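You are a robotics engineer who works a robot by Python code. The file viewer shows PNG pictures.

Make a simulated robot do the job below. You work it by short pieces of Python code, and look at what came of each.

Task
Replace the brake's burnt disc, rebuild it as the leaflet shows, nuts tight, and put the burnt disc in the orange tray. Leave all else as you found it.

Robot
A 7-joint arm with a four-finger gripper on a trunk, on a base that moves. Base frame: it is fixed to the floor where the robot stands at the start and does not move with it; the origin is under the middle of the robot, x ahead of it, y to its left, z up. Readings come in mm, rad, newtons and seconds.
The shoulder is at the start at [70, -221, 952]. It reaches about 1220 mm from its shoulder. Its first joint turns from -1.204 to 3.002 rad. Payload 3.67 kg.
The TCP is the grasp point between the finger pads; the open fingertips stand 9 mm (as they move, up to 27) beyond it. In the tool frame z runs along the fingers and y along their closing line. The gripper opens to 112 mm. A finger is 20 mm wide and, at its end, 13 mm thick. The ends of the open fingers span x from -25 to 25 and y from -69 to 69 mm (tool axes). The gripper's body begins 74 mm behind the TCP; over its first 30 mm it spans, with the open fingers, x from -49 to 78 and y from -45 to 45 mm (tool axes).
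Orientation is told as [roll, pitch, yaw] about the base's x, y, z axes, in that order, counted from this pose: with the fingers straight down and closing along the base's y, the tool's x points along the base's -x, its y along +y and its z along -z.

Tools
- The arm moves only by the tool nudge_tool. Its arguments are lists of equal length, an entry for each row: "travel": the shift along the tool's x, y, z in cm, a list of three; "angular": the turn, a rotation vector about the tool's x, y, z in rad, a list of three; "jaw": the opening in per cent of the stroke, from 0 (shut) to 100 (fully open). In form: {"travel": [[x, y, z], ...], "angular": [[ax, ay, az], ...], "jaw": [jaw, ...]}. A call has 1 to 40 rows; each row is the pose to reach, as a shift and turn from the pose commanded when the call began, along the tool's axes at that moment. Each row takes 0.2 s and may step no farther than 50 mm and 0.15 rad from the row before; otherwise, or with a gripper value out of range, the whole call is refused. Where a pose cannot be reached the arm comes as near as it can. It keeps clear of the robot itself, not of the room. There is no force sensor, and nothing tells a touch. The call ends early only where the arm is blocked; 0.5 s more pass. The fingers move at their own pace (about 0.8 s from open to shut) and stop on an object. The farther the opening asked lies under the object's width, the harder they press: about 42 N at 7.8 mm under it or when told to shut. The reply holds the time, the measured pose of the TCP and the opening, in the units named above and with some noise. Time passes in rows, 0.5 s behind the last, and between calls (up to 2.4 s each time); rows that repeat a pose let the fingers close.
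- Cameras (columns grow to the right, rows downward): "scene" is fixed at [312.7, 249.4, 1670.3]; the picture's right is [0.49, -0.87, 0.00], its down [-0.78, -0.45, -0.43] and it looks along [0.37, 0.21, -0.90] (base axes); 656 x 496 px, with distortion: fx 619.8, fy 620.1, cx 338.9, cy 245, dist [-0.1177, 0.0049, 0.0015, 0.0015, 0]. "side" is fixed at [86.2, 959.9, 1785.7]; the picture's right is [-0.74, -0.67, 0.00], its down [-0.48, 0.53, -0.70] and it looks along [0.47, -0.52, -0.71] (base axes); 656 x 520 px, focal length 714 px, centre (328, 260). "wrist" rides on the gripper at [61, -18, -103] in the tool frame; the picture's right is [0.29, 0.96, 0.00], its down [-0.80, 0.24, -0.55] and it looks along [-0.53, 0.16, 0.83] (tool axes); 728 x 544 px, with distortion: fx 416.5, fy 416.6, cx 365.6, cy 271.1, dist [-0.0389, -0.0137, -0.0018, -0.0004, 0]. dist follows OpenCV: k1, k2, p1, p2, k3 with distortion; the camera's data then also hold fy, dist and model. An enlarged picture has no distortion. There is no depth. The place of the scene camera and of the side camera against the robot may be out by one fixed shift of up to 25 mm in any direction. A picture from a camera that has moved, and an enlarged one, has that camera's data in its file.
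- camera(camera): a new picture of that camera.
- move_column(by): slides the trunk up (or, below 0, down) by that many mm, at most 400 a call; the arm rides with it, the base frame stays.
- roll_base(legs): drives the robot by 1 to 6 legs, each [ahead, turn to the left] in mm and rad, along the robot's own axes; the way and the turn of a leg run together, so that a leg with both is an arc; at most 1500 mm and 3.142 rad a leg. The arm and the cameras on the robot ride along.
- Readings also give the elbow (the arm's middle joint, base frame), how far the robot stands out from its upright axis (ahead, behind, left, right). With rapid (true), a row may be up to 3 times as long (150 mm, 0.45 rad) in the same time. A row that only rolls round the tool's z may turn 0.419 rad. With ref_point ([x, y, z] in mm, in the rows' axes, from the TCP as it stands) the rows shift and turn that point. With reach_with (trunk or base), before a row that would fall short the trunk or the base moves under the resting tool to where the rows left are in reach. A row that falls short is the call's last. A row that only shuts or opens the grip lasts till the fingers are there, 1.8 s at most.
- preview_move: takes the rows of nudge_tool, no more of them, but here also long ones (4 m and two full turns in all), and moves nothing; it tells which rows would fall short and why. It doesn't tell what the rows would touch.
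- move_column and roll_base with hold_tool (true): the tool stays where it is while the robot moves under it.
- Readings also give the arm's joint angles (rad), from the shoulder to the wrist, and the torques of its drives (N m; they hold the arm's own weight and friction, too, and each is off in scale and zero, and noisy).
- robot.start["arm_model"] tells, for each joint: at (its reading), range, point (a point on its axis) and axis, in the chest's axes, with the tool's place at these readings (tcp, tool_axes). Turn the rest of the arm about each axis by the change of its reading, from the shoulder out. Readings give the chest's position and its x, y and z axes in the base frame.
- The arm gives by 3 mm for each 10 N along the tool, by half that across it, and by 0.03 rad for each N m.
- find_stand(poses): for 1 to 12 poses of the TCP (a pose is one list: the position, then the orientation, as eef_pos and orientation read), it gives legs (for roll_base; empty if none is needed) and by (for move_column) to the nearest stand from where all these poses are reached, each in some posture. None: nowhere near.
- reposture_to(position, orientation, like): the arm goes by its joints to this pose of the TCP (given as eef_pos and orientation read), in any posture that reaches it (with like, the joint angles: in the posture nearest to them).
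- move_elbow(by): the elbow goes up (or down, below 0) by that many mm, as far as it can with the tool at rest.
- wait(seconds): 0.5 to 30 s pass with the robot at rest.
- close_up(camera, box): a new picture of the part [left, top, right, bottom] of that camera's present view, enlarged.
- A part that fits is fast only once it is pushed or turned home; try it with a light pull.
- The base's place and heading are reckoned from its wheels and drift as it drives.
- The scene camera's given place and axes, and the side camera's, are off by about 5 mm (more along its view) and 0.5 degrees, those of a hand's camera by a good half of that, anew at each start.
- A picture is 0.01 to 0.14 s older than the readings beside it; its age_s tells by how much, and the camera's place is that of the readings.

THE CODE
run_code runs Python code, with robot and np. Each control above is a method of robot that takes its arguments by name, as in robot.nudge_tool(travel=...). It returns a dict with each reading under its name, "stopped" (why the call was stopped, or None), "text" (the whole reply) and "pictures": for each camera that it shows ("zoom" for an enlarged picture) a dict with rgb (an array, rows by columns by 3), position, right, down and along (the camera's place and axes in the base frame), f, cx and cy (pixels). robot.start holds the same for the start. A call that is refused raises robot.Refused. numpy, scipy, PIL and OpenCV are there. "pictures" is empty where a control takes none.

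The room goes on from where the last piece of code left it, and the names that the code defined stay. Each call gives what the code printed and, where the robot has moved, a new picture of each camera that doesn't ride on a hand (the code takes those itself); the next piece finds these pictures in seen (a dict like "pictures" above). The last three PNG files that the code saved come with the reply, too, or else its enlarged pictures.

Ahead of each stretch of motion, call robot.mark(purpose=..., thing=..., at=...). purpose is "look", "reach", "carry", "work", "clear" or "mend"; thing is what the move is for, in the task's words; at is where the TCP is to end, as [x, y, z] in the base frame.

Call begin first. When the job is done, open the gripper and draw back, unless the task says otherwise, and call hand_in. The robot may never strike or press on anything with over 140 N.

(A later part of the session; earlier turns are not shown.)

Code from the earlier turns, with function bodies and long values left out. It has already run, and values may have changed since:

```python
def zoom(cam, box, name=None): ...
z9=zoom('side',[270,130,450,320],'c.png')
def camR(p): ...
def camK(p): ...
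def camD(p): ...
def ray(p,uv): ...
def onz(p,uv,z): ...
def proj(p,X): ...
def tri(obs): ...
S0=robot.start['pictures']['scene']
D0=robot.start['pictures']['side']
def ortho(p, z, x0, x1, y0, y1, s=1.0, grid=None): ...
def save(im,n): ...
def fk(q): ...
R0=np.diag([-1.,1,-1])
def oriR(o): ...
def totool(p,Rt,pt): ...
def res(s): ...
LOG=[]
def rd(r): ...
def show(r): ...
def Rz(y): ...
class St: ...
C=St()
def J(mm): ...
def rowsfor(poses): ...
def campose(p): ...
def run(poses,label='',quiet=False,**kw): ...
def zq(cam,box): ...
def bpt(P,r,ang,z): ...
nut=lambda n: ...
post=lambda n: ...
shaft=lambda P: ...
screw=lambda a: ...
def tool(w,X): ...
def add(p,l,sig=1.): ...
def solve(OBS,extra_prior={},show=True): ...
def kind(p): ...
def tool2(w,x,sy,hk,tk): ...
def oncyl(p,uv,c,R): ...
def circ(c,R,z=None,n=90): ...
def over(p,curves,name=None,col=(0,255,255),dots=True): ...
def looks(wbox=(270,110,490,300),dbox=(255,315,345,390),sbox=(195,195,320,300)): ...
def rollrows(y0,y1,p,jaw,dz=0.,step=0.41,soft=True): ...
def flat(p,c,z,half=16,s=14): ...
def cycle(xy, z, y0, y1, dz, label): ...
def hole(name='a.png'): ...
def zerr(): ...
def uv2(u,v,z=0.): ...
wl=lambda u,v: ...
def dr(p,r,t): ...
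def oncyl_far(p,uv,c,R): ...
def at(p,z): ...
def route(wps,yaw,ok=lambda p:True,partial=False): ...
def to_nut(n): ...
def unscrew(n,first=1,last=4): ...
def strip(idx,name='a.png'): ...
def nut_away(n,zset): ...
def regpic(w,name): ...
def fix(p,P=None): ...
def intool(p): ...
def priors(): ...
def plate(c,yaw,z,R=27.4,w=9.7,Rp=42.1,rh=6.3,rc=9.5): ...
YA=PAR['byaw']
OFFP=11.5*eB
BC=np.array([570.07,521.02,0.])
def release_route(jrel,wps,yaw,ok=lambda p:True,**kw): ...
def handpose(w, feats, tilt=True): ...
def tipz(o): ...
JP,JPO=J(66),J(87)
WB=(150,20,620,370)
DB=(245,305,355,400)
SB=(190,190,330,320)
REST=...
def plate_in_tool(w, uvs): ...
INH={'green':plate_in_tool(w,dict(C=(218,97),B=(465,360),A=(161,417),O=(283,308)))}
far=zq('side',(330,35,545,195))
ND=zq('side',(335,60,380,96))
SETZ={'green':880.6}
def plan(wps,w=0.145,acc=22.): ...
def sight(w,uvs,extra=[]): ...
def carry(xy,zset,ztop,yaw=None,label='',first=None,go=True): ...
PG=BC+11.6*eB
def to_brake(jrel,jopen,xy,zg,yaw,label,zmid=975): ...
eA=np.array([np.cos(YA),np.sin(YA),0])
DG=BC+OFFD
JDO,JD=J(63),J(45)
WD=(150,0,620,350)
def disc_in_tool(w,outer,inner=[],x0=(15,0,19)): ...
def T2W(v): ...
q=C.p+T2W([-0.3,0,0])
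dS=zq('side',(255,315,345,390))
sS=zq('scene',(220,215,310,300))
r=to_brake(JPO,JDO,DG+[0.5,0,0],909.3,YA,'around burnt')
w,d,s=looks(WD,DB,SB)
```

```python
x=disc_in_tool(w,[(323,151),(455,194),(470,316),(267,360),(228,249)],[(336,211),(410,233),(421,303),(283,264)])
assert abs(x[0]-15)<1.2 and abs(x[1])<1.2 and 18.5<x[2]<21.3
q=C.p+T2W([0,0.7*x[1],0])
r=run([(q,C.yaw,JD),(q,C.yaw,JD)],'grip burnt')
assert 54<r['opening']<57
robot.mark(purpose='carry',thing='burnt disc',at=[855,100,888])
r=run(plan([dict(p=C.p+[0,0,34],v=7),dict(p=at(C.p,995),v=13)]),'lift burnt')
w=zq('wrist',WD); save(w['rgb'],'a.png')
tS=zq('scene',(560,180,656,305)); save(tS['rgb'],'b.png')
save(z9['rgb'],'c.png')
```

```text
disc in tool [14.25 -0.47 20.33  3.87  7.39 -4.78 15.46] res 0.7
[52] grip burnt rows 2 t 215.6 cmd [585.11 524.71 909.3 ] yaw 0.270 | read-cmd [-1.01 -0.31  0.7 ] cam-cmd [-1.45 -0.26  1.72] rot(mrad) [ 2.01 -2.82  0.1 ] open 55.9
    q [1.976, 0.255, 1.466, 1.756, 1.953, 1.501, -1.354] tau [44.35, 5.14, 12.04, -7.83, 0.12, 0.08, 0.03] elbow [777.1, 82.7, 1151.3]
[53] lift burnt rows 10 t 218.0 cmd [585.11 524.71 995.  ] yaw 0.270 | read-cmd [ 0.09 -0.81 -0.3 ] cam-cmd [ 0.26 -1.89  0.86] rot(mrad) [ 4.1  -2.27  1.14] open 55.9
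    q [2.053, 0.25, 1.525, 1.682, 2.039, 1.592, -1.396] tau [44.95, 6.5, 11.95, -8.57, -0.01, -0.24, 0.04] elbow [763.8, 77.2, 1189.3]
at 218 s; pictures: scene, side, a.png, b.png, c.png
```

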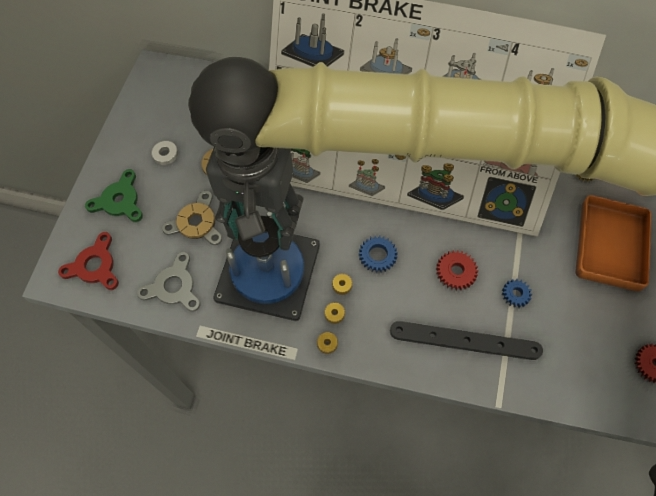

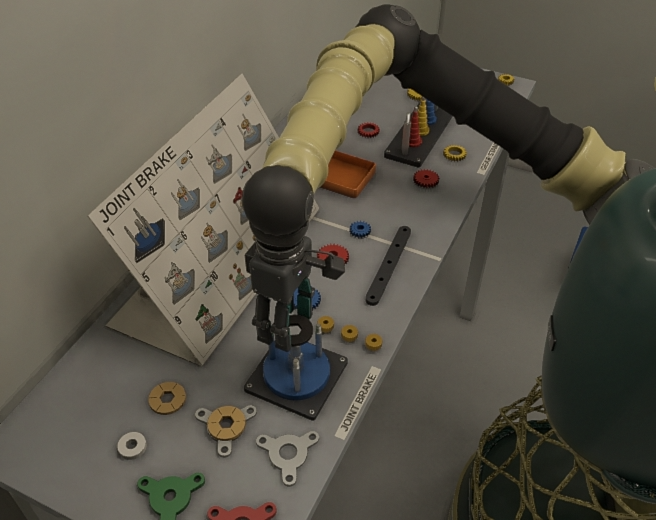

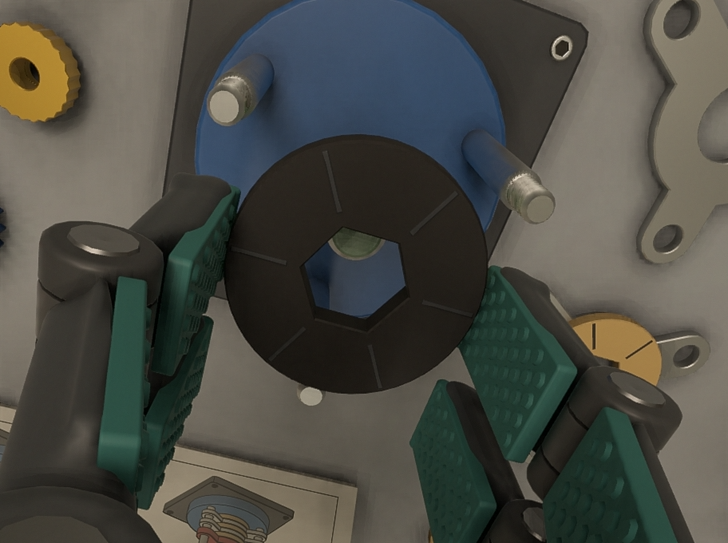

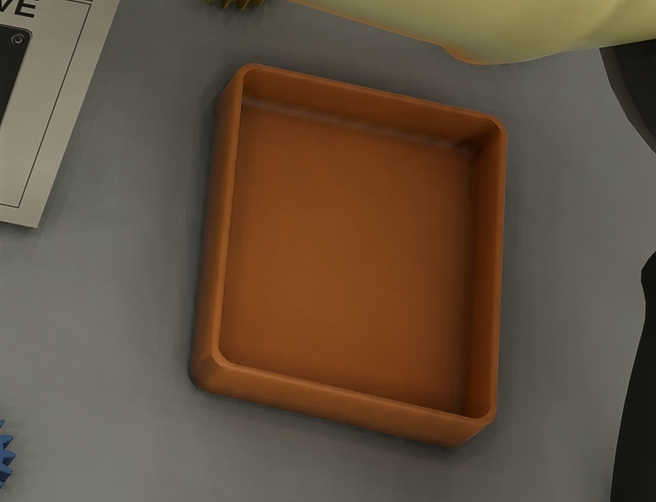

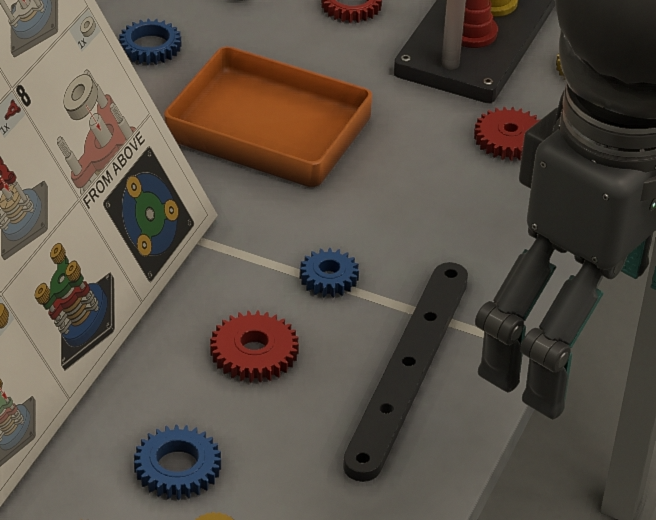

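```python
def touv(p):
    d=np.array(p,float)-BC; return np.array([d@eA,-d[0]*eA[1]+d[1]*eA[0],p[2]]).round(1)
TC=[]
for a,b in [((243,66),(165,113)),((504,120),(225,47)),((494,421),(372,90)),((214,363),(316,167))]:
    X,e=tri([(fix(tS),a),(fix(z9),b)]); TC.append(X); print(X,e,touv(X))
TC=np.array(TC); print('tray centre',TC.mean(0),touv(TC.mean(0)))
for k,(a,b) in {'leaflet bl':((263,180),(203,365)),'leaflet br':((538,236),(319,208)),'leaflet tr':((605,35),(243,74))}.items():
    X,e=tri([(fix(S0),a),(fix(D0),b)]); print(k,X,touv(X))
G=np.array([onz(fix(ND),uv,865.3) for uv in[(326,176),(466,218),(470,301),(333,344),(192,300),(190,217)]]); c=G.mean(0)
an=np.arctan2(G[:,1]-c[1],G[:,0]-c[0]); NDA=np.angle(np.exp(6j*an).mean())/6; NDC=c; print('new disc',c,touv(c),'groove angle',NDA,np.linalg.norm(G-c,axis=1))
for nm,uv in [('red gear',(64,214)),('red ring',(118,300)),('yellow',(271,187))]: X=onz(fix(far),uv,870); print(nm,X,touv(X))
for b,t in [((229,378),(238,257)),((322,245),(333,123))]:
    X=onz(fix(far),b,870); o,dd=ray(fix(far),t); tt=((X-o)[:2]@dd[:2])/(dd[:2]@dd[:2]); print('gear stand post',X,touv(X),'top',(o+dd*tt)[2])
print('back edge',touv(onz(fix(far),(82,31),858)),touv(onz(fix(far),(5,110),858)))
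```

```text
[897.13 159.63 883.57] [0.53, 0.53] [ 218.6 -435.6  883.6]
[922.17  65.8  880.96] [1.96, 1.96] [ 217.7 -532.7  881. ]
[800.99  34.63 882.3 ] [1.4, 1.4] [  92.6 -530.4  882.3]
[777.83 127.8  877.67] [0.94, 0.94] [  95.2 -434.4  877.7]
tray centre [849.53  96.97 881.12] [ 156.  -483.3  881.1]
leaflet bl [694.74 606.31 862.99] [142.9  48.9 863. ]
leaflet br [808.9  201.6  862.88] [ 144.8 -371.6  862.9]
leaflet tr [ 948.51  244.49 1125.33] [ 290.8 -367.6 1125.3]
new disc [1055.71 -215.42  865.3 ] [ 271.3 -839.4  865.3] groove angle 0.190794451842159 [26.49 26.87 26.67 26.63 26.76 26.77]
red gear [1001.05 -125.08  870.  ] [ 242.7 -737.8  870. ]
red ring [899.17 -64.71 870.  ] [ 160.7 -652.4  870. ]
yellow [ 905.   -260.01  870.  ] [ 114.1 -842.1  870. ]
gear stand post [782.4  -43.26 870.  ] [  53.9 -600.5  870. ] top 969.1961469907417
gear stand post [ 829.1  -220.77  870.  ] [  51.5 -784.   870. ] top 972.1739294823017
back edge [  354.7 -1021.3   858. ] [ 357.9 -874.   858. ]
at 218 s; pictures: none, as the robot has not moved
```

```python
YT=YA-np.pi/2
TT=uv2(156,-492)
robot.mark(purpose='carry',thing='burnt disc',at=list(at(TT,889)))
ps=route([dict(p=at(C.p,1008),r=8),dict(p=uv2(85,-400,1008),r=80),dict(p=at(TT,985),r=30),dict(p=at(TT,925),v=25)],YT,ok=lambda p:p[2]>990)
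print(len(ps),robot.preview_move(**rowsfor(ps))['text'])
r=run(ps,'over tray')
w=LOG[-1]['w']; save(w['rgb'],'a.png')
d=zq('side',(290,120,400,210)); save(d['rgb'],'b.png')
```

```text
18 every row is in reach
[54] over tray rows 18 t 222.6 cmd [851.88  88.6  925.  ] yaw -1.300 | read-cmd [0.82 0.1  0.3 ] cam-cmd [0.42 0.87 0.66] rot(mrad) [3.85 4.1  1.52] open 55.9
    q [2.239, 1.166, 1.189, 2.039, 1.904, 1.67, -0.412] tau [31.51, -23.05, 12.21, -6.94, 0.34, -0.14, 0.02] elbow [750.1, -378.3, 1088.1]
at 223 s; pictures: scene, side, a.png, b.png
```

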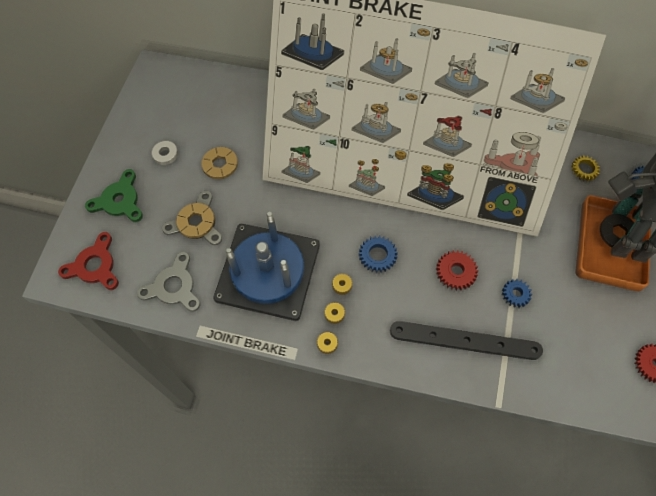

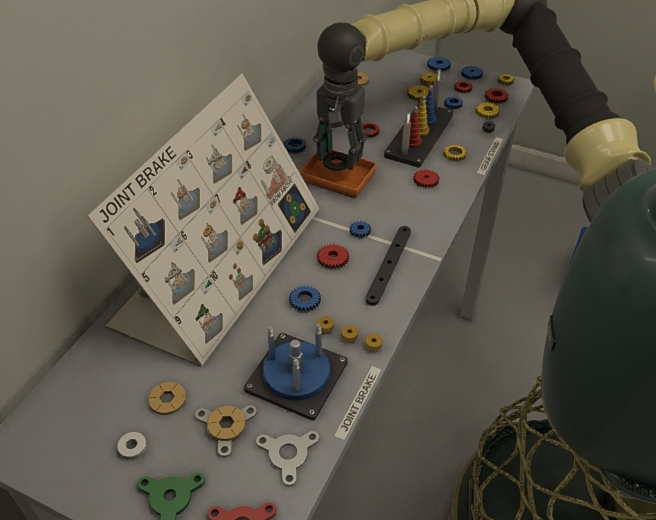

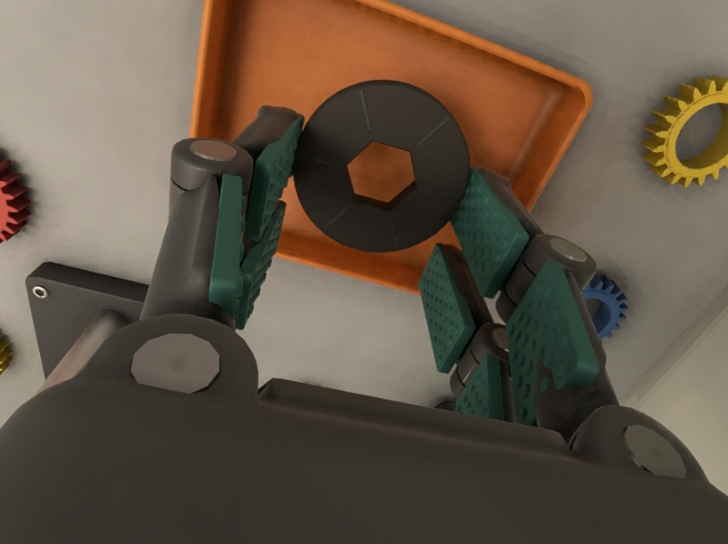

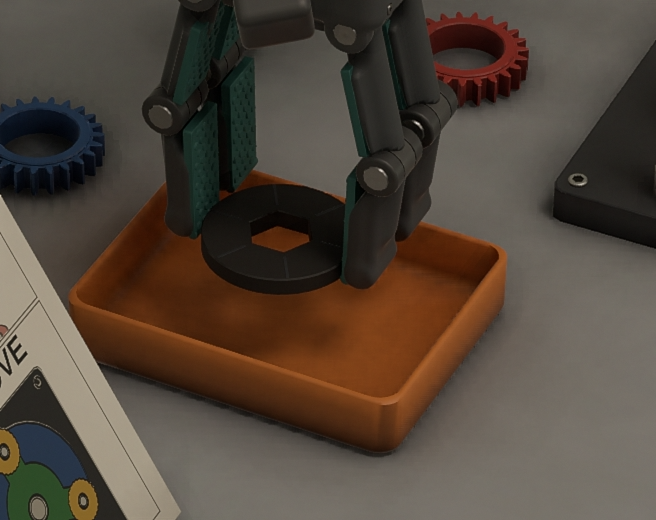

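```python
for uv in [(588,92),(400,14),(200,100),(330,262),(400,282),(530,205)]: print(uv,touv(onz(fix(w),uv,881.5)))
print('TCP',touv(C.p))
r=run(plan([dict(p=at(C.p,898),v=14),dict(p=at(C.p,888.3),v=5)]),'burnt in tray')
w=LOG[-1]['w']; save(w['rgb'],'a.png')
d=zq('side',(290,120,400,210)); save(d['rgb'],'b.png')
```

```text
(588, 92) [ 218.3 -434.8  881.5]
(400, 14) [ 149.2 -432.5  881.5]
(200, 100) [  92.  -476.1  881.5]
(330, 262) [ 150.8 -526.7  881.5]
(400, 282) [ 182.7 -527.9  881.5]
(530, 205) [ 219.5 -478.4  881.5]
TCP [ 156.1 -492.   925. ]
[55] burnt in tray rows 5 t 223.8 cmd [851.88  88.6  888.3 ] yaw -1.300 | read-cmd [0.42 1.8  1.9 ] cam-cmd [0.1  2.08 2.93] rot(mrad) [ 3.51  2.4  -0.31] open 55.9
    q [2.208, 1.178, 1.159, 2.066, 1.862, 1.62, -0.405] tau [30.19, -22.63, 11.62, -5.4, 0.33, -0.29, 0.05] elbow [753.5, -380.0, 1078.4]
at 224 s; pictures: scene, side, a.png, b.png
```

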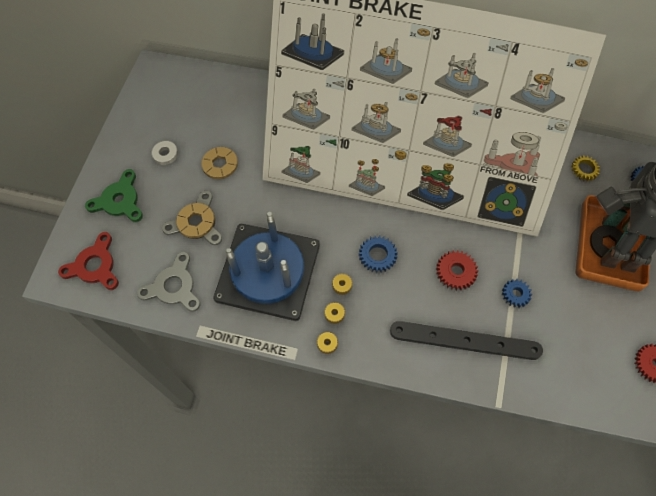

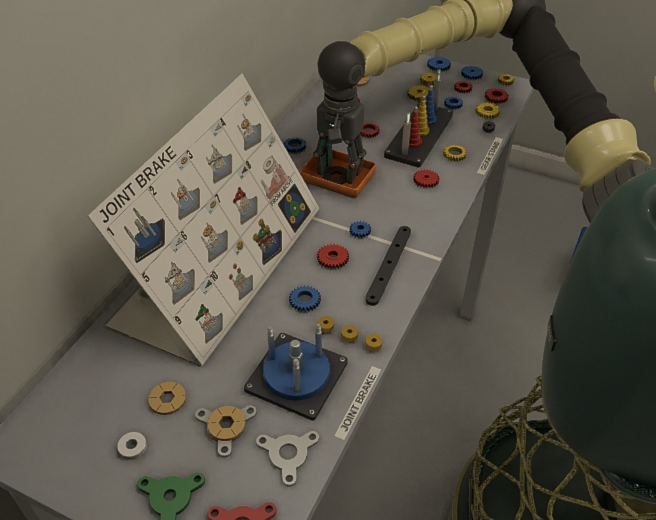

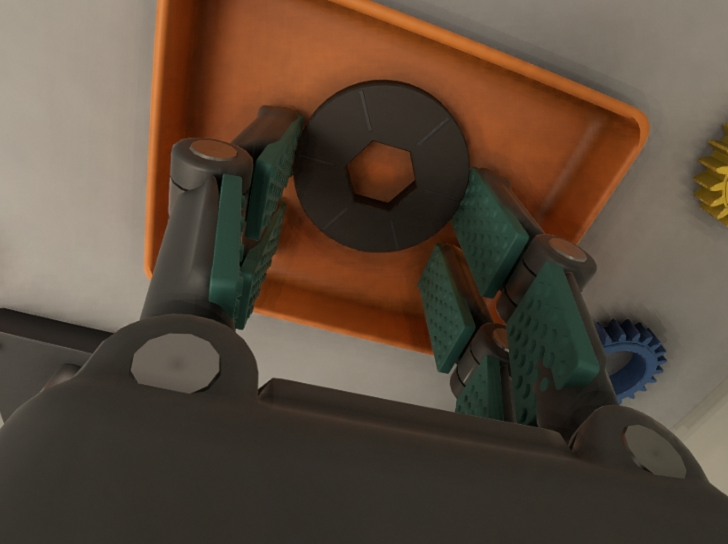

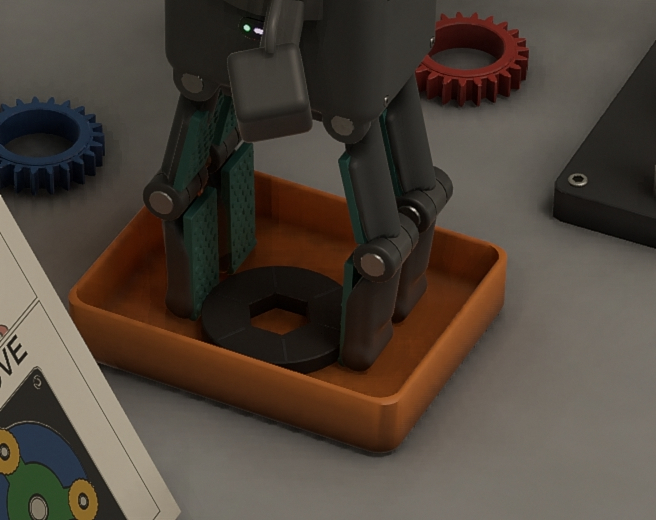

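```python
YN=NDA+np.pi/6-2*np.pi/3
def discgrip(c,yaw): return np.array([c[0]+15*np.cos(yaw),c[1]+15*np.sin(yaw),0.])
NG=discgrip(NDC,YN); print(YN,NG)
robot.mark(purpose='reach',thing='new disc',at=list(at(NG,886)))
ps=release_route(J(64),[dict(p=at(C.p,965),r=25),dict(p=at(NG,965),r=30),dict(p=at(NG,915),v=20)],YN,ok=lambda p:p[2]>930)
t=robot.preview_move(**rowsfor(ps))['text']; print(len(ps),t); assert 'every row' in t
r=run(ps,'over new disc')
w=zq('wrist',WD); save(w['rgb'],'a.png')
d=zq('side',(320,40,400,105)); save(d['rgb'],'b.png')
```

```text
-1.3800018749527374 [1058.55 -230.15    0.  ]
16 every row is in reach
[56] over new disc rows 16 t 227.8 cmd [1058.55 -230.15  915.  ] yaw -1.380 | read-cmd [ 0.85  0.15 -1.9 ] cam-cmd [-1.2  -0.07 -1.19] rot(mrad) [2.85 1.09 2.29] open 63.5
    q [2.346, 1.471, 1.105, 1.592, 1.637, 1.873, -1.063] tau [23.81, -40.25, 12.52, 1.09, 0.21, 0.01, 0.01] elbow [679.0, -487.1, 1000.5]
at 228 s; pictures: scene, side, a.png, b.png
```

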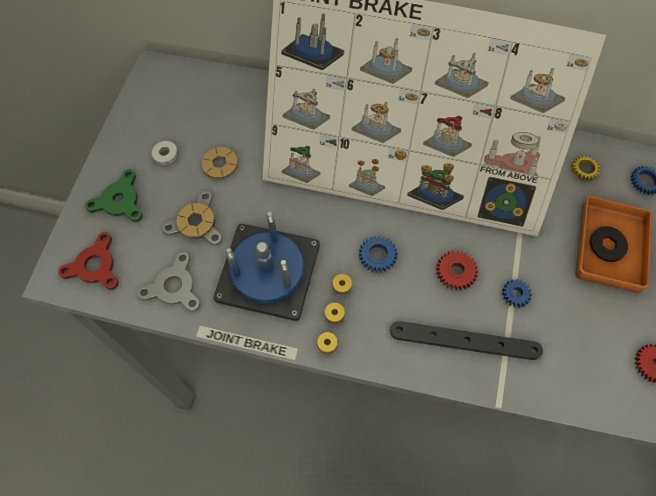

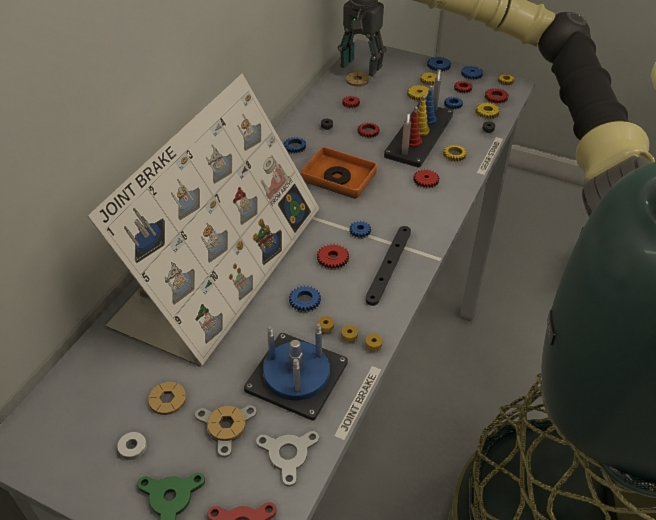

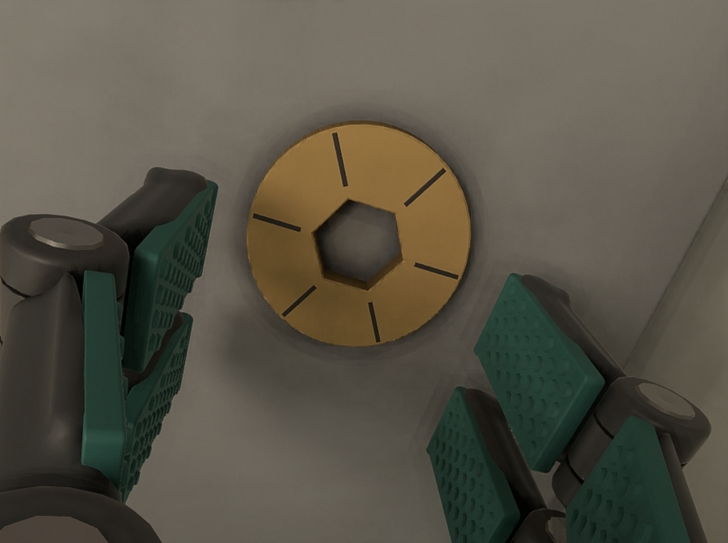

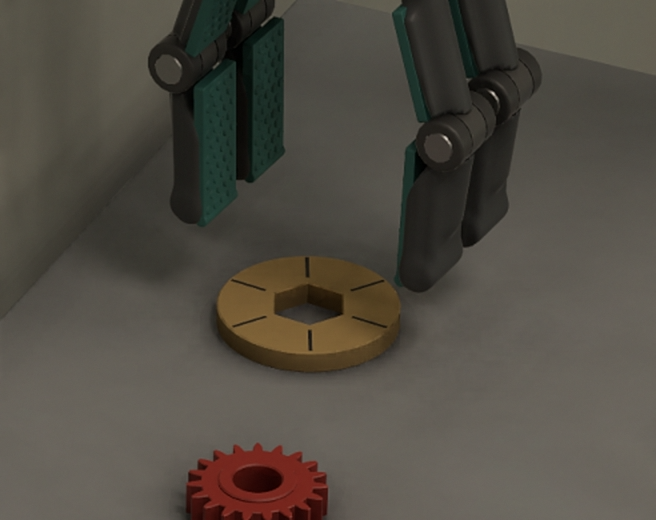

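```python
x=disc_in_tool(w,[(335,133),(444,171),(457,277),(378,341),(284,315),(254,215)],[(345,186),(406,205),(415,265),(371,303),(314,287),(300,229)],x0=(15,0,48))
cp,cR=campose(w); a=0.5*(cp+np.array(r['eef_pos'])); cw=a+cR@x[:3]; print('disc at',cw)
assert abs(x[0]-15)<8 and abs(x[1])<8
yn=C.yaw-x[5]/1000; NG=discgrip(cw,yn)
r=run(plan([dict(p=at(NG,900),yaw=yn,v=10),dict(p=at(NG,cw[2]+20.3),v=6)]),'around new disc')
w=zq('wrist',WD); save(w['rgb'],'a.png')
d=zq('side',(320,40,400,105)); save(d['rgb'],'b.png')
```

```text
disc in tool [13.56  2.09 48.54 -1.83  1.59  5.77 15.29] res 0.9
disc at [1057.77 -216.26  864.95]
[57] around new disc rows 5 t 230.0 cmd [1060.53 -231.01  885.25] yaw -1.386 | read-cmd [-1.73  2.61  3.45] cam-cmd [-2.54  3.39  1.06] rot(mrad) [ 3.94 -1.32  0.65] open 63.5
    q [2.323, 1.487, 1.082, 1.604, 1.628, 1.827, -1.058] tau [22.95, -38.54, 12.12, 0.16, 0.35, -0.31, 0.06] elbow [675.8, -490.7, 991.9]
at 230 s; pictures: scene, side, a.png, b.png
```

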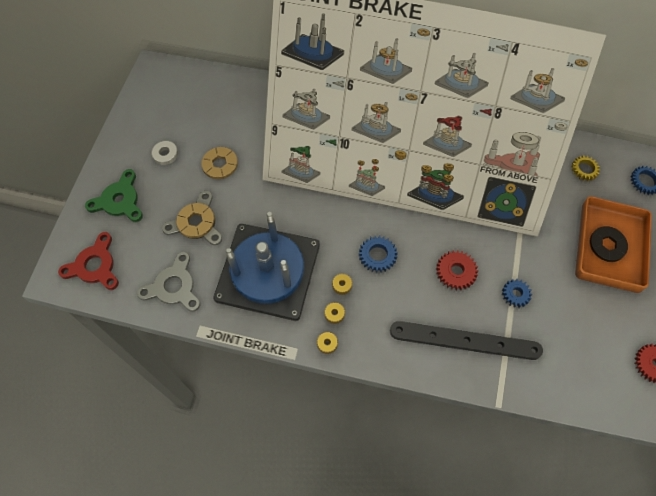

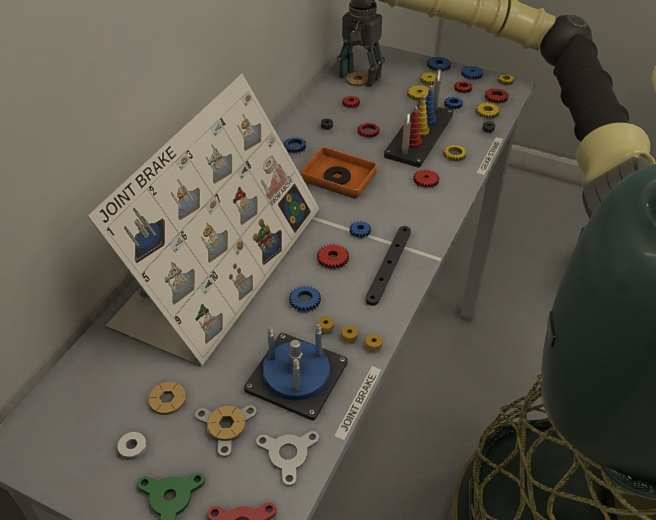

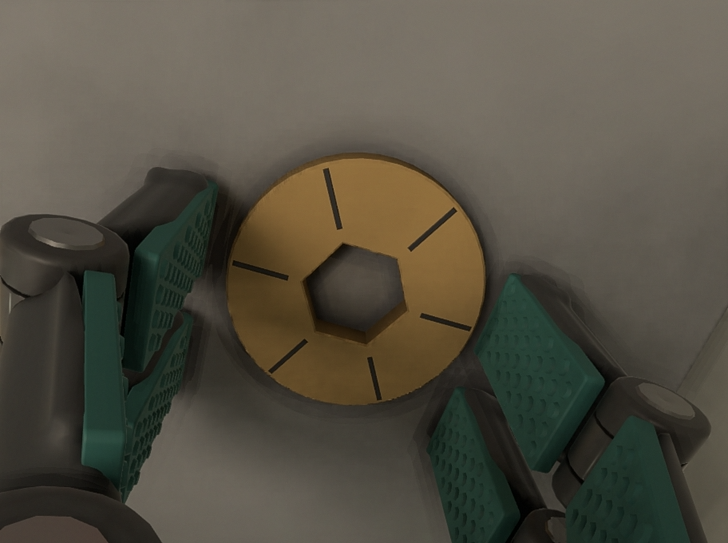

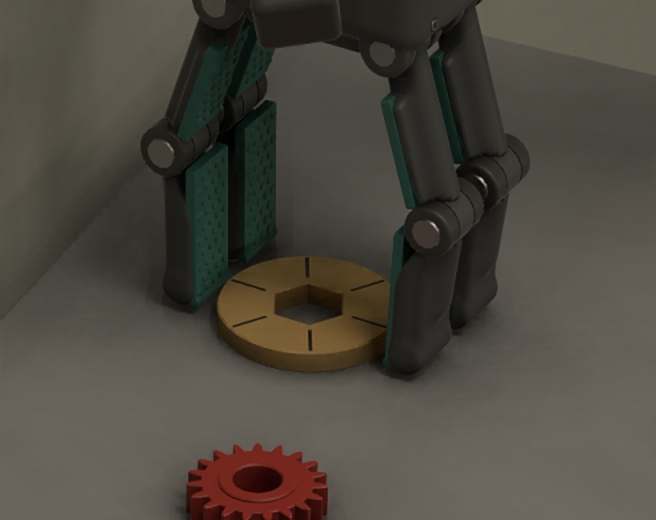

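```python
x=disc_in_tool(w,[(326,169),(455,210),(470,328),(379,399),(271,372),(233,263)],[(339,228),(410,249),(421,316),(370,358),(306,341),(288,277)])
q=C.p+T2W([0.8*(x[0]-15),0.8*x[1],0.8*(x[2]-20.1)]); print(q-C.p)
r=run([(C.p+(q-C.p)*0.6,C.yaw,C.jaw),(q,C.yaw,C.jaw)],'trim')
w=zq('wrist',WD); save(w['rgb'],'a.png')
```

```text
disc in tool [11.14  1.09 21.36  1.02  0.74 -5.26 15.23] res 0.8
[ 1.42 -2.88 -1.01]
[58] trim rows 2 t 231.6 cmd [1061.95 -233.88  884.24] yaw -1.386 | read-cmd [-0.05  1.18  0.16] cam-cmd [-1.13  1.07  0.7 ] rot(mrad) [ 4.77 -0.31  1.41] open 63.5
    q [2.321, 1.489, 1.079, 1.593, 1.627, 1.824, -1.072] tau [23.2, -38.77, 13.6, 1.12, 0.08, 0.01, 0.02] elbow [671.7, -490.6, 989.0]
at 232 s; pictures: scene, side, a.png
```

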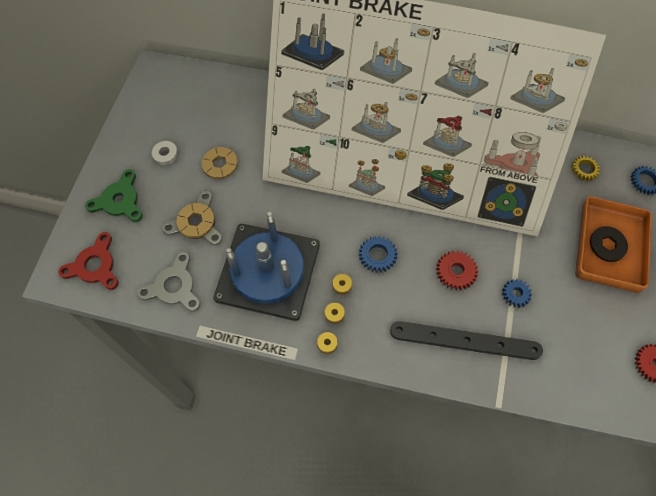

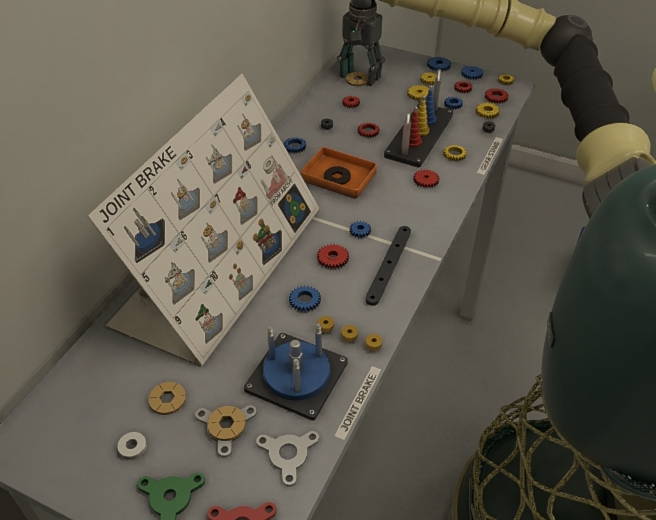

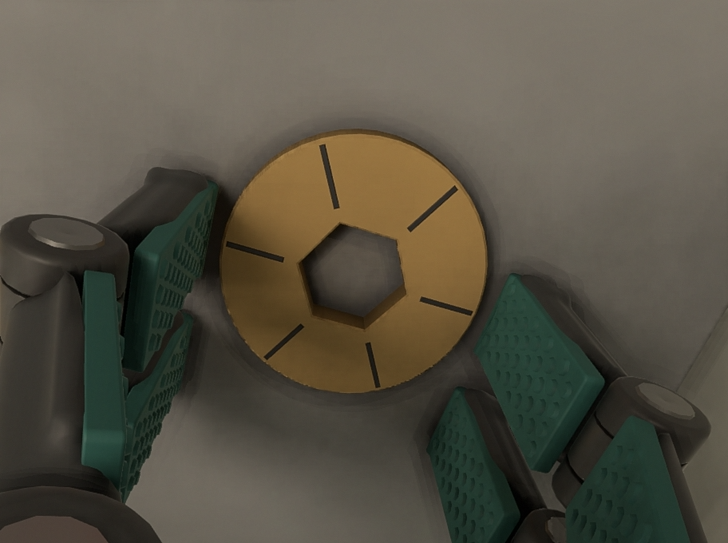

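```python
x=disc_in_tool(w,[(322,145),(455,188),(471,313),(377,387),(265,357),(226,244)],[(336,208),(409,230),(421,299),(369,343),(302,326),(283,259)])
q=C.p+[0,0,0.8]
r=run([(q,C.yaw,JD),(q,C.yaw,JD)],'grip new disc')
assert 54<r['opening']<57
robot.mark(purpose='carry',thing='new disc',at=list(at(DG,909.5)))
ps=route([dict(p=C.p+[0,0,10],v=10),dict(p=at(C.p,975),r=60),dict(p=uv2(190,-660,1040),r=80),dict(p=uv2(85,-430,1040))],C.yaw+0.75,ok=lambda p:p[2]>960)
t=robot.preview_move(**rowsfor(ps))['text']; print(len(ps),t); assert 'every row' in t
r=run(ps,'new disc midway')
w=zq('wrist',WD); save(w['rgb'],'a.png')
```

```text
disc in tool [15.39 -0.96 19.32 -0.89  3.62 -4.76 15.18] res 1.4
[59] grip new disc rows 2 t 232.3 cmd [1061.95 -233.88  885.04] yaw -1.386 | read-cmd [0.05 2.38 1.36] cam-cmd [-1.25  2.1   0.09] rot(mrad) [5.43 2.07 0.1 ] open 55.6
    q [2.321, 1.487, 1.079, 1.59, 1.628, 1.824, -1.073] tau [21.64, -39.52, 13.68, 0.06, 0.27, -0.16, 0.04] elbow [673.6, -488.9, 989.9]
16 every row is in reach
[60] new disc midway rows 16 t 236.0 cmd [ 766.9   129.38 1040.  ] yaw -0.636 | read-cmd [-2.1   1.12 -0.9 ] cam-cmd [-1.52  0.34  0.48] rot(mrad) [ 0.3   3.54 -1.21] open 55.6
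    q [2.344, 1.042, 1.316, 2.058, 2.105, 1.763, -0.895] tau [29.08, -22.38, 10.78, -10.26, 0.29, -0.29, 0.13] elbow [751.9, -338.7, 1150.7]
at 236 s; pictures: scene, side, a.png
```

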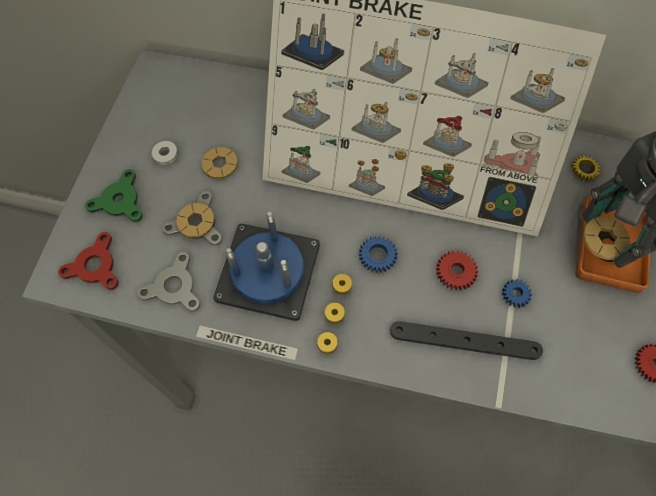

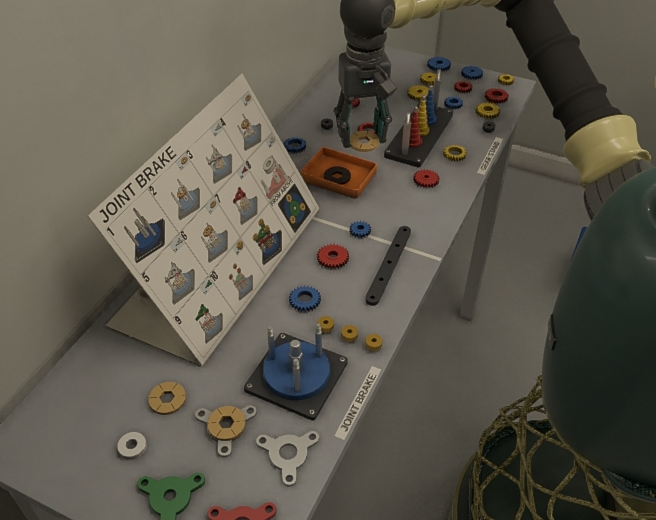

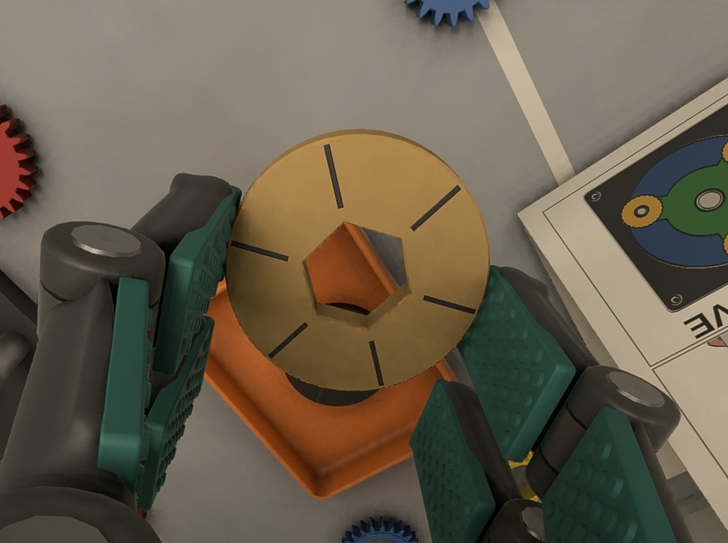

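```python
INH['new']=disc_in_tool(w,[(327,145),(459,187),(474,311),(381,385),(271,355),(232,243)],[(340,207),(413,229),(424,297),(373,341),(306,324),(288,259)])
def aim(x,yaw0,target=None):
    # TCP xy and yaw that put the held part's centre on the brake's axis
    yaw=yaw0+x[5]/1000; R=Rz(yaw)@R0; return at((BC if target is None else target)-R@np.r_[x[:2],0],0),yaw
G,yw=aim(INH['new'],YA+0.004); print(G,yw,DG)
ps=route([dict(p=uv2(35,-150,1025),r=60),dict(p=at(G,1005),r=14),dict(p=at(G,977),v=14)],yw,ok=lambda p:p[2]>1003)
r=run(ps,'new disc over hub')
w,d,s=looks(WD,DB,SB)
```

```text
disc in tool [15.44  0.03 20.77 -1.43  4.47 -7.58 15.18] res 1.3
[584.97 525.06   0.  ] 0.2668403075093263 [584.52 525.03   0.  ]
[61] new disc over hub rows 14 t 240.0 cmd [584.97 525.06 977.  ] yaw 0.267 | read-cmd [-0.57  1.84 -0.1 ] cam-cmd [-1.33 -0.63  1.22] rot(mrad) [-2.56 -1.9  -4.7 ] open 55.6
    q [2.082, 0.244, 1.461, 1.695, 2.061, 1.534, -1.401] tau [44.85, 4.63, 12.25, -9.62, 0.32, -0.18, 0.13] elbow [758.2, 74.7, 1198.9]
at 240 s; pictures: scene, side, a.png, b.png, c.png
```

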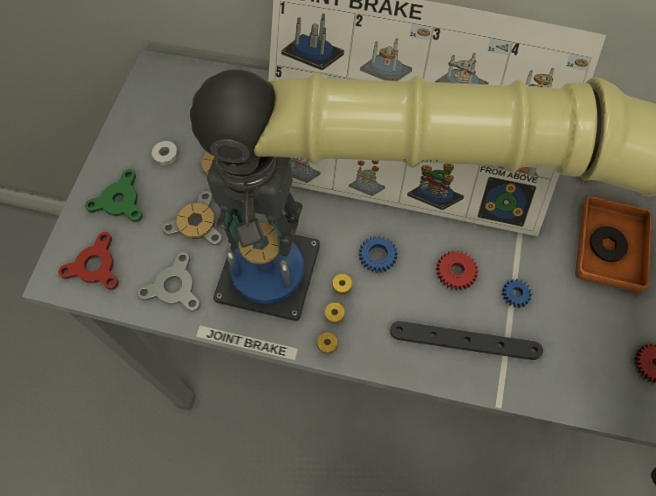

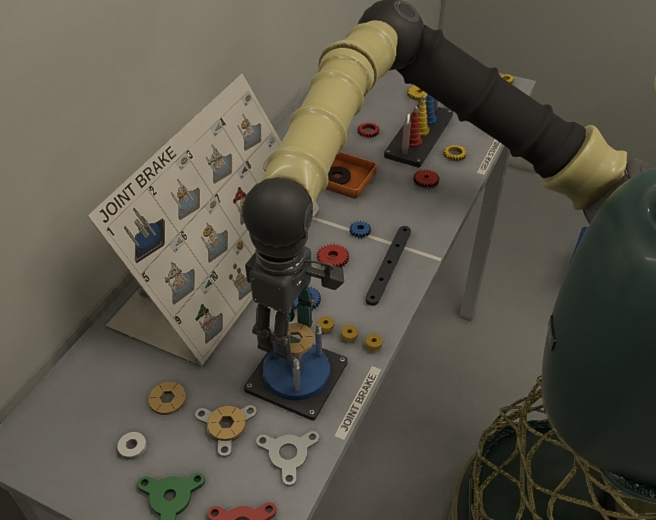

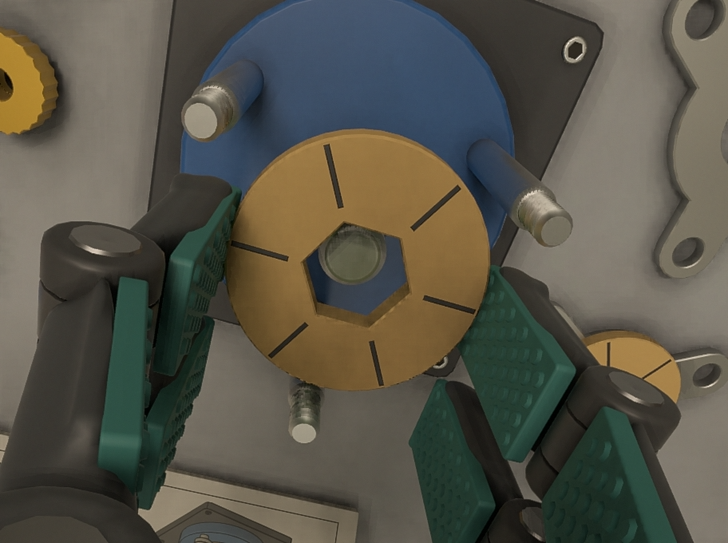

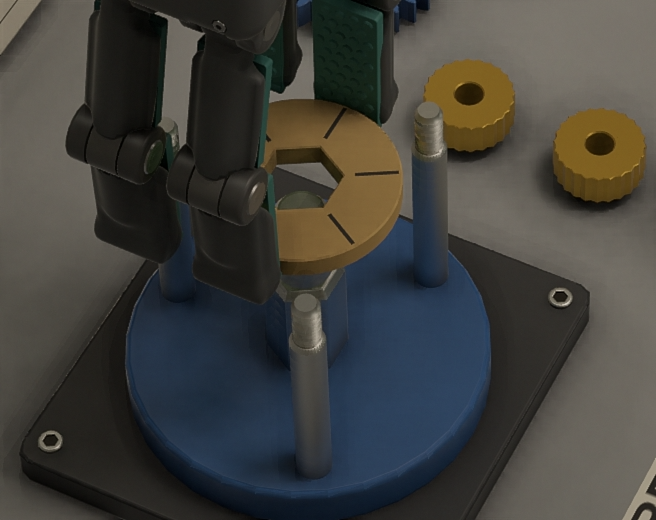

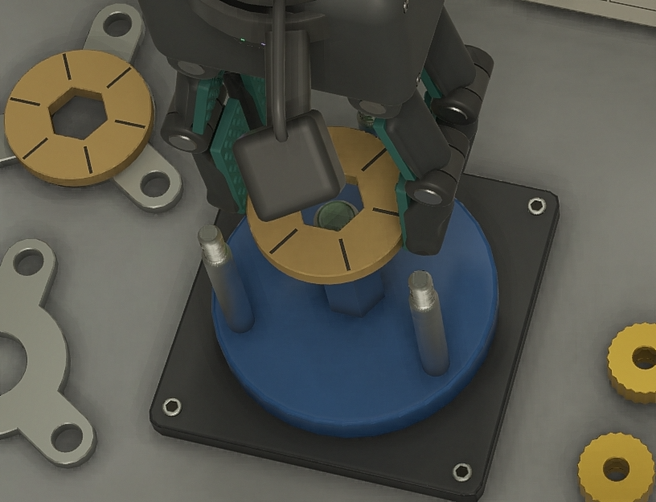

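```python
def offaxis(p,R,x):
    c=p+R@x[:3]; yaw=np.arctan2(-R[1,0],-R[0,0])-x[5]/1000
    print('part centre off axis',(c-BC)[:2],'top z',round(c[2],2),'yaw',round(yaw,4)); return c,yaw
p,R=sight(w,[(200,121),(556,230),(303,433),(352,255),(574,50)])
c,yy=offaxis(p,R,INH['new'])
assert np.linalg.norm((c-BC)[:2])<2
q=C.p-0.7*at(c-BC,0); yw=C.yaw+0.7*(YA+0.004-yy)
r=run(plan([dict(p=at(q,970),yaw=yw,v=8),dict(p=at(q,947),v=8)]),'new disc above hex')
w,d,s=looks(WD,DB,SB)
```

```text
TCP by sight - cmd [-0.38  0.56  0.82] rot [-1.96 -4.41 -6.44] res 1.0
part centre off axis [-0.31  0.61] top z 957.0 yaw 0.268
[62] new disc above hex rows 4 t 241.2 cmd [585.19 524.63 947.  ] yaw 0.271 | read-cmd [-0.49 -0.33 -0.1 ] cam-cmd [-2.73 -0.19  1.79] rot(mrad) [-1.82 -2.71 -1.12] open 55.6
    q [2.056, 0.246, 1.44, 1.724, 2.032, 1.499, -1.393] tau [45.59, 6.35, 13.13, -9.35, 0.15, -0.07, 0.18] elbow [757.8, 77.5, 1187.3]
at 241 s; pictures: scene, side, a.png, b.png, c.png
```

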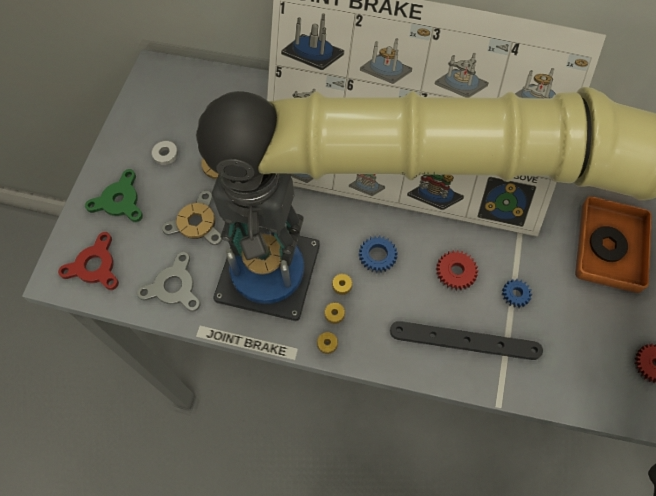

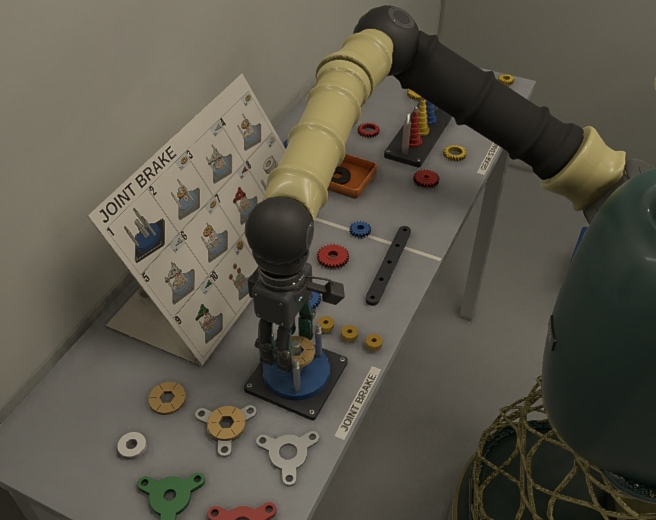

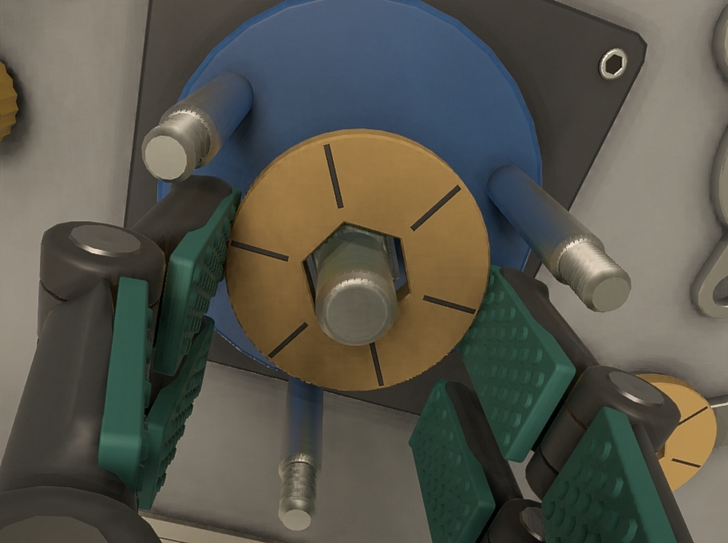

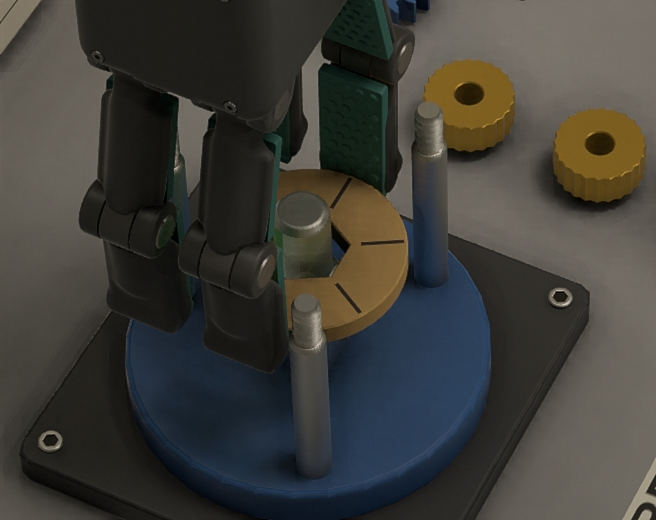

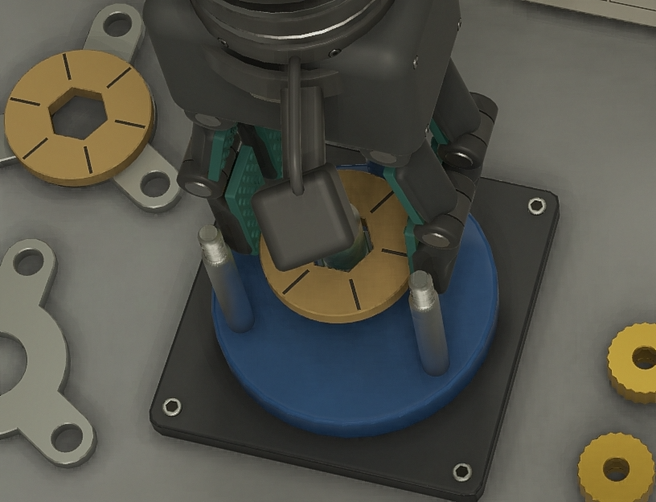

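```python
p,R=sight(w,[(164,158),(611,294),(296,519),(357,317),(613,63)])
c,yy=offaxis(p,R,INH['new'])
assert np.linalg.norm((c-BC)[:2])<2
q=C.p-0.8*at(c-BC,0); yw=C.yaw+0.5*(YA+0.004-yy)
r=run([(at(q,z),yw,JD) for z in (945,942,939,936)],'new disc on hex')
w,d,s=looks(WD,DB,SB)
```

```text
TCP by sight - cmd [-1.43  0.63  0.12] rot [-1.68 -6.26 -3.05] res 5.1
part centre off axis [-1.07  0.14] top z 926.27 yaw 0.2759
[63] new disc on hex rows 4 t 242.2 cmd [586.05 524.52 936.  ] yaw 0.271 | read-cmd [0.45 2.58 1.4 ] cam-cmd [-0.03  0.87  1.54] rot(mrad) [-3.13 -0.9   1.24] open 55.6
    q [2.046, 0.248, 1.431, 1.73, 2.023, 1.491, -1.393] tau [44.68, 7.7, 12.42, -10.65, -0.86, 0.11, -0.01] elbow [762.4, 79.3, 1180.8]
at 242 s; pictures: scene, side, a.png, b.png, c.png
```

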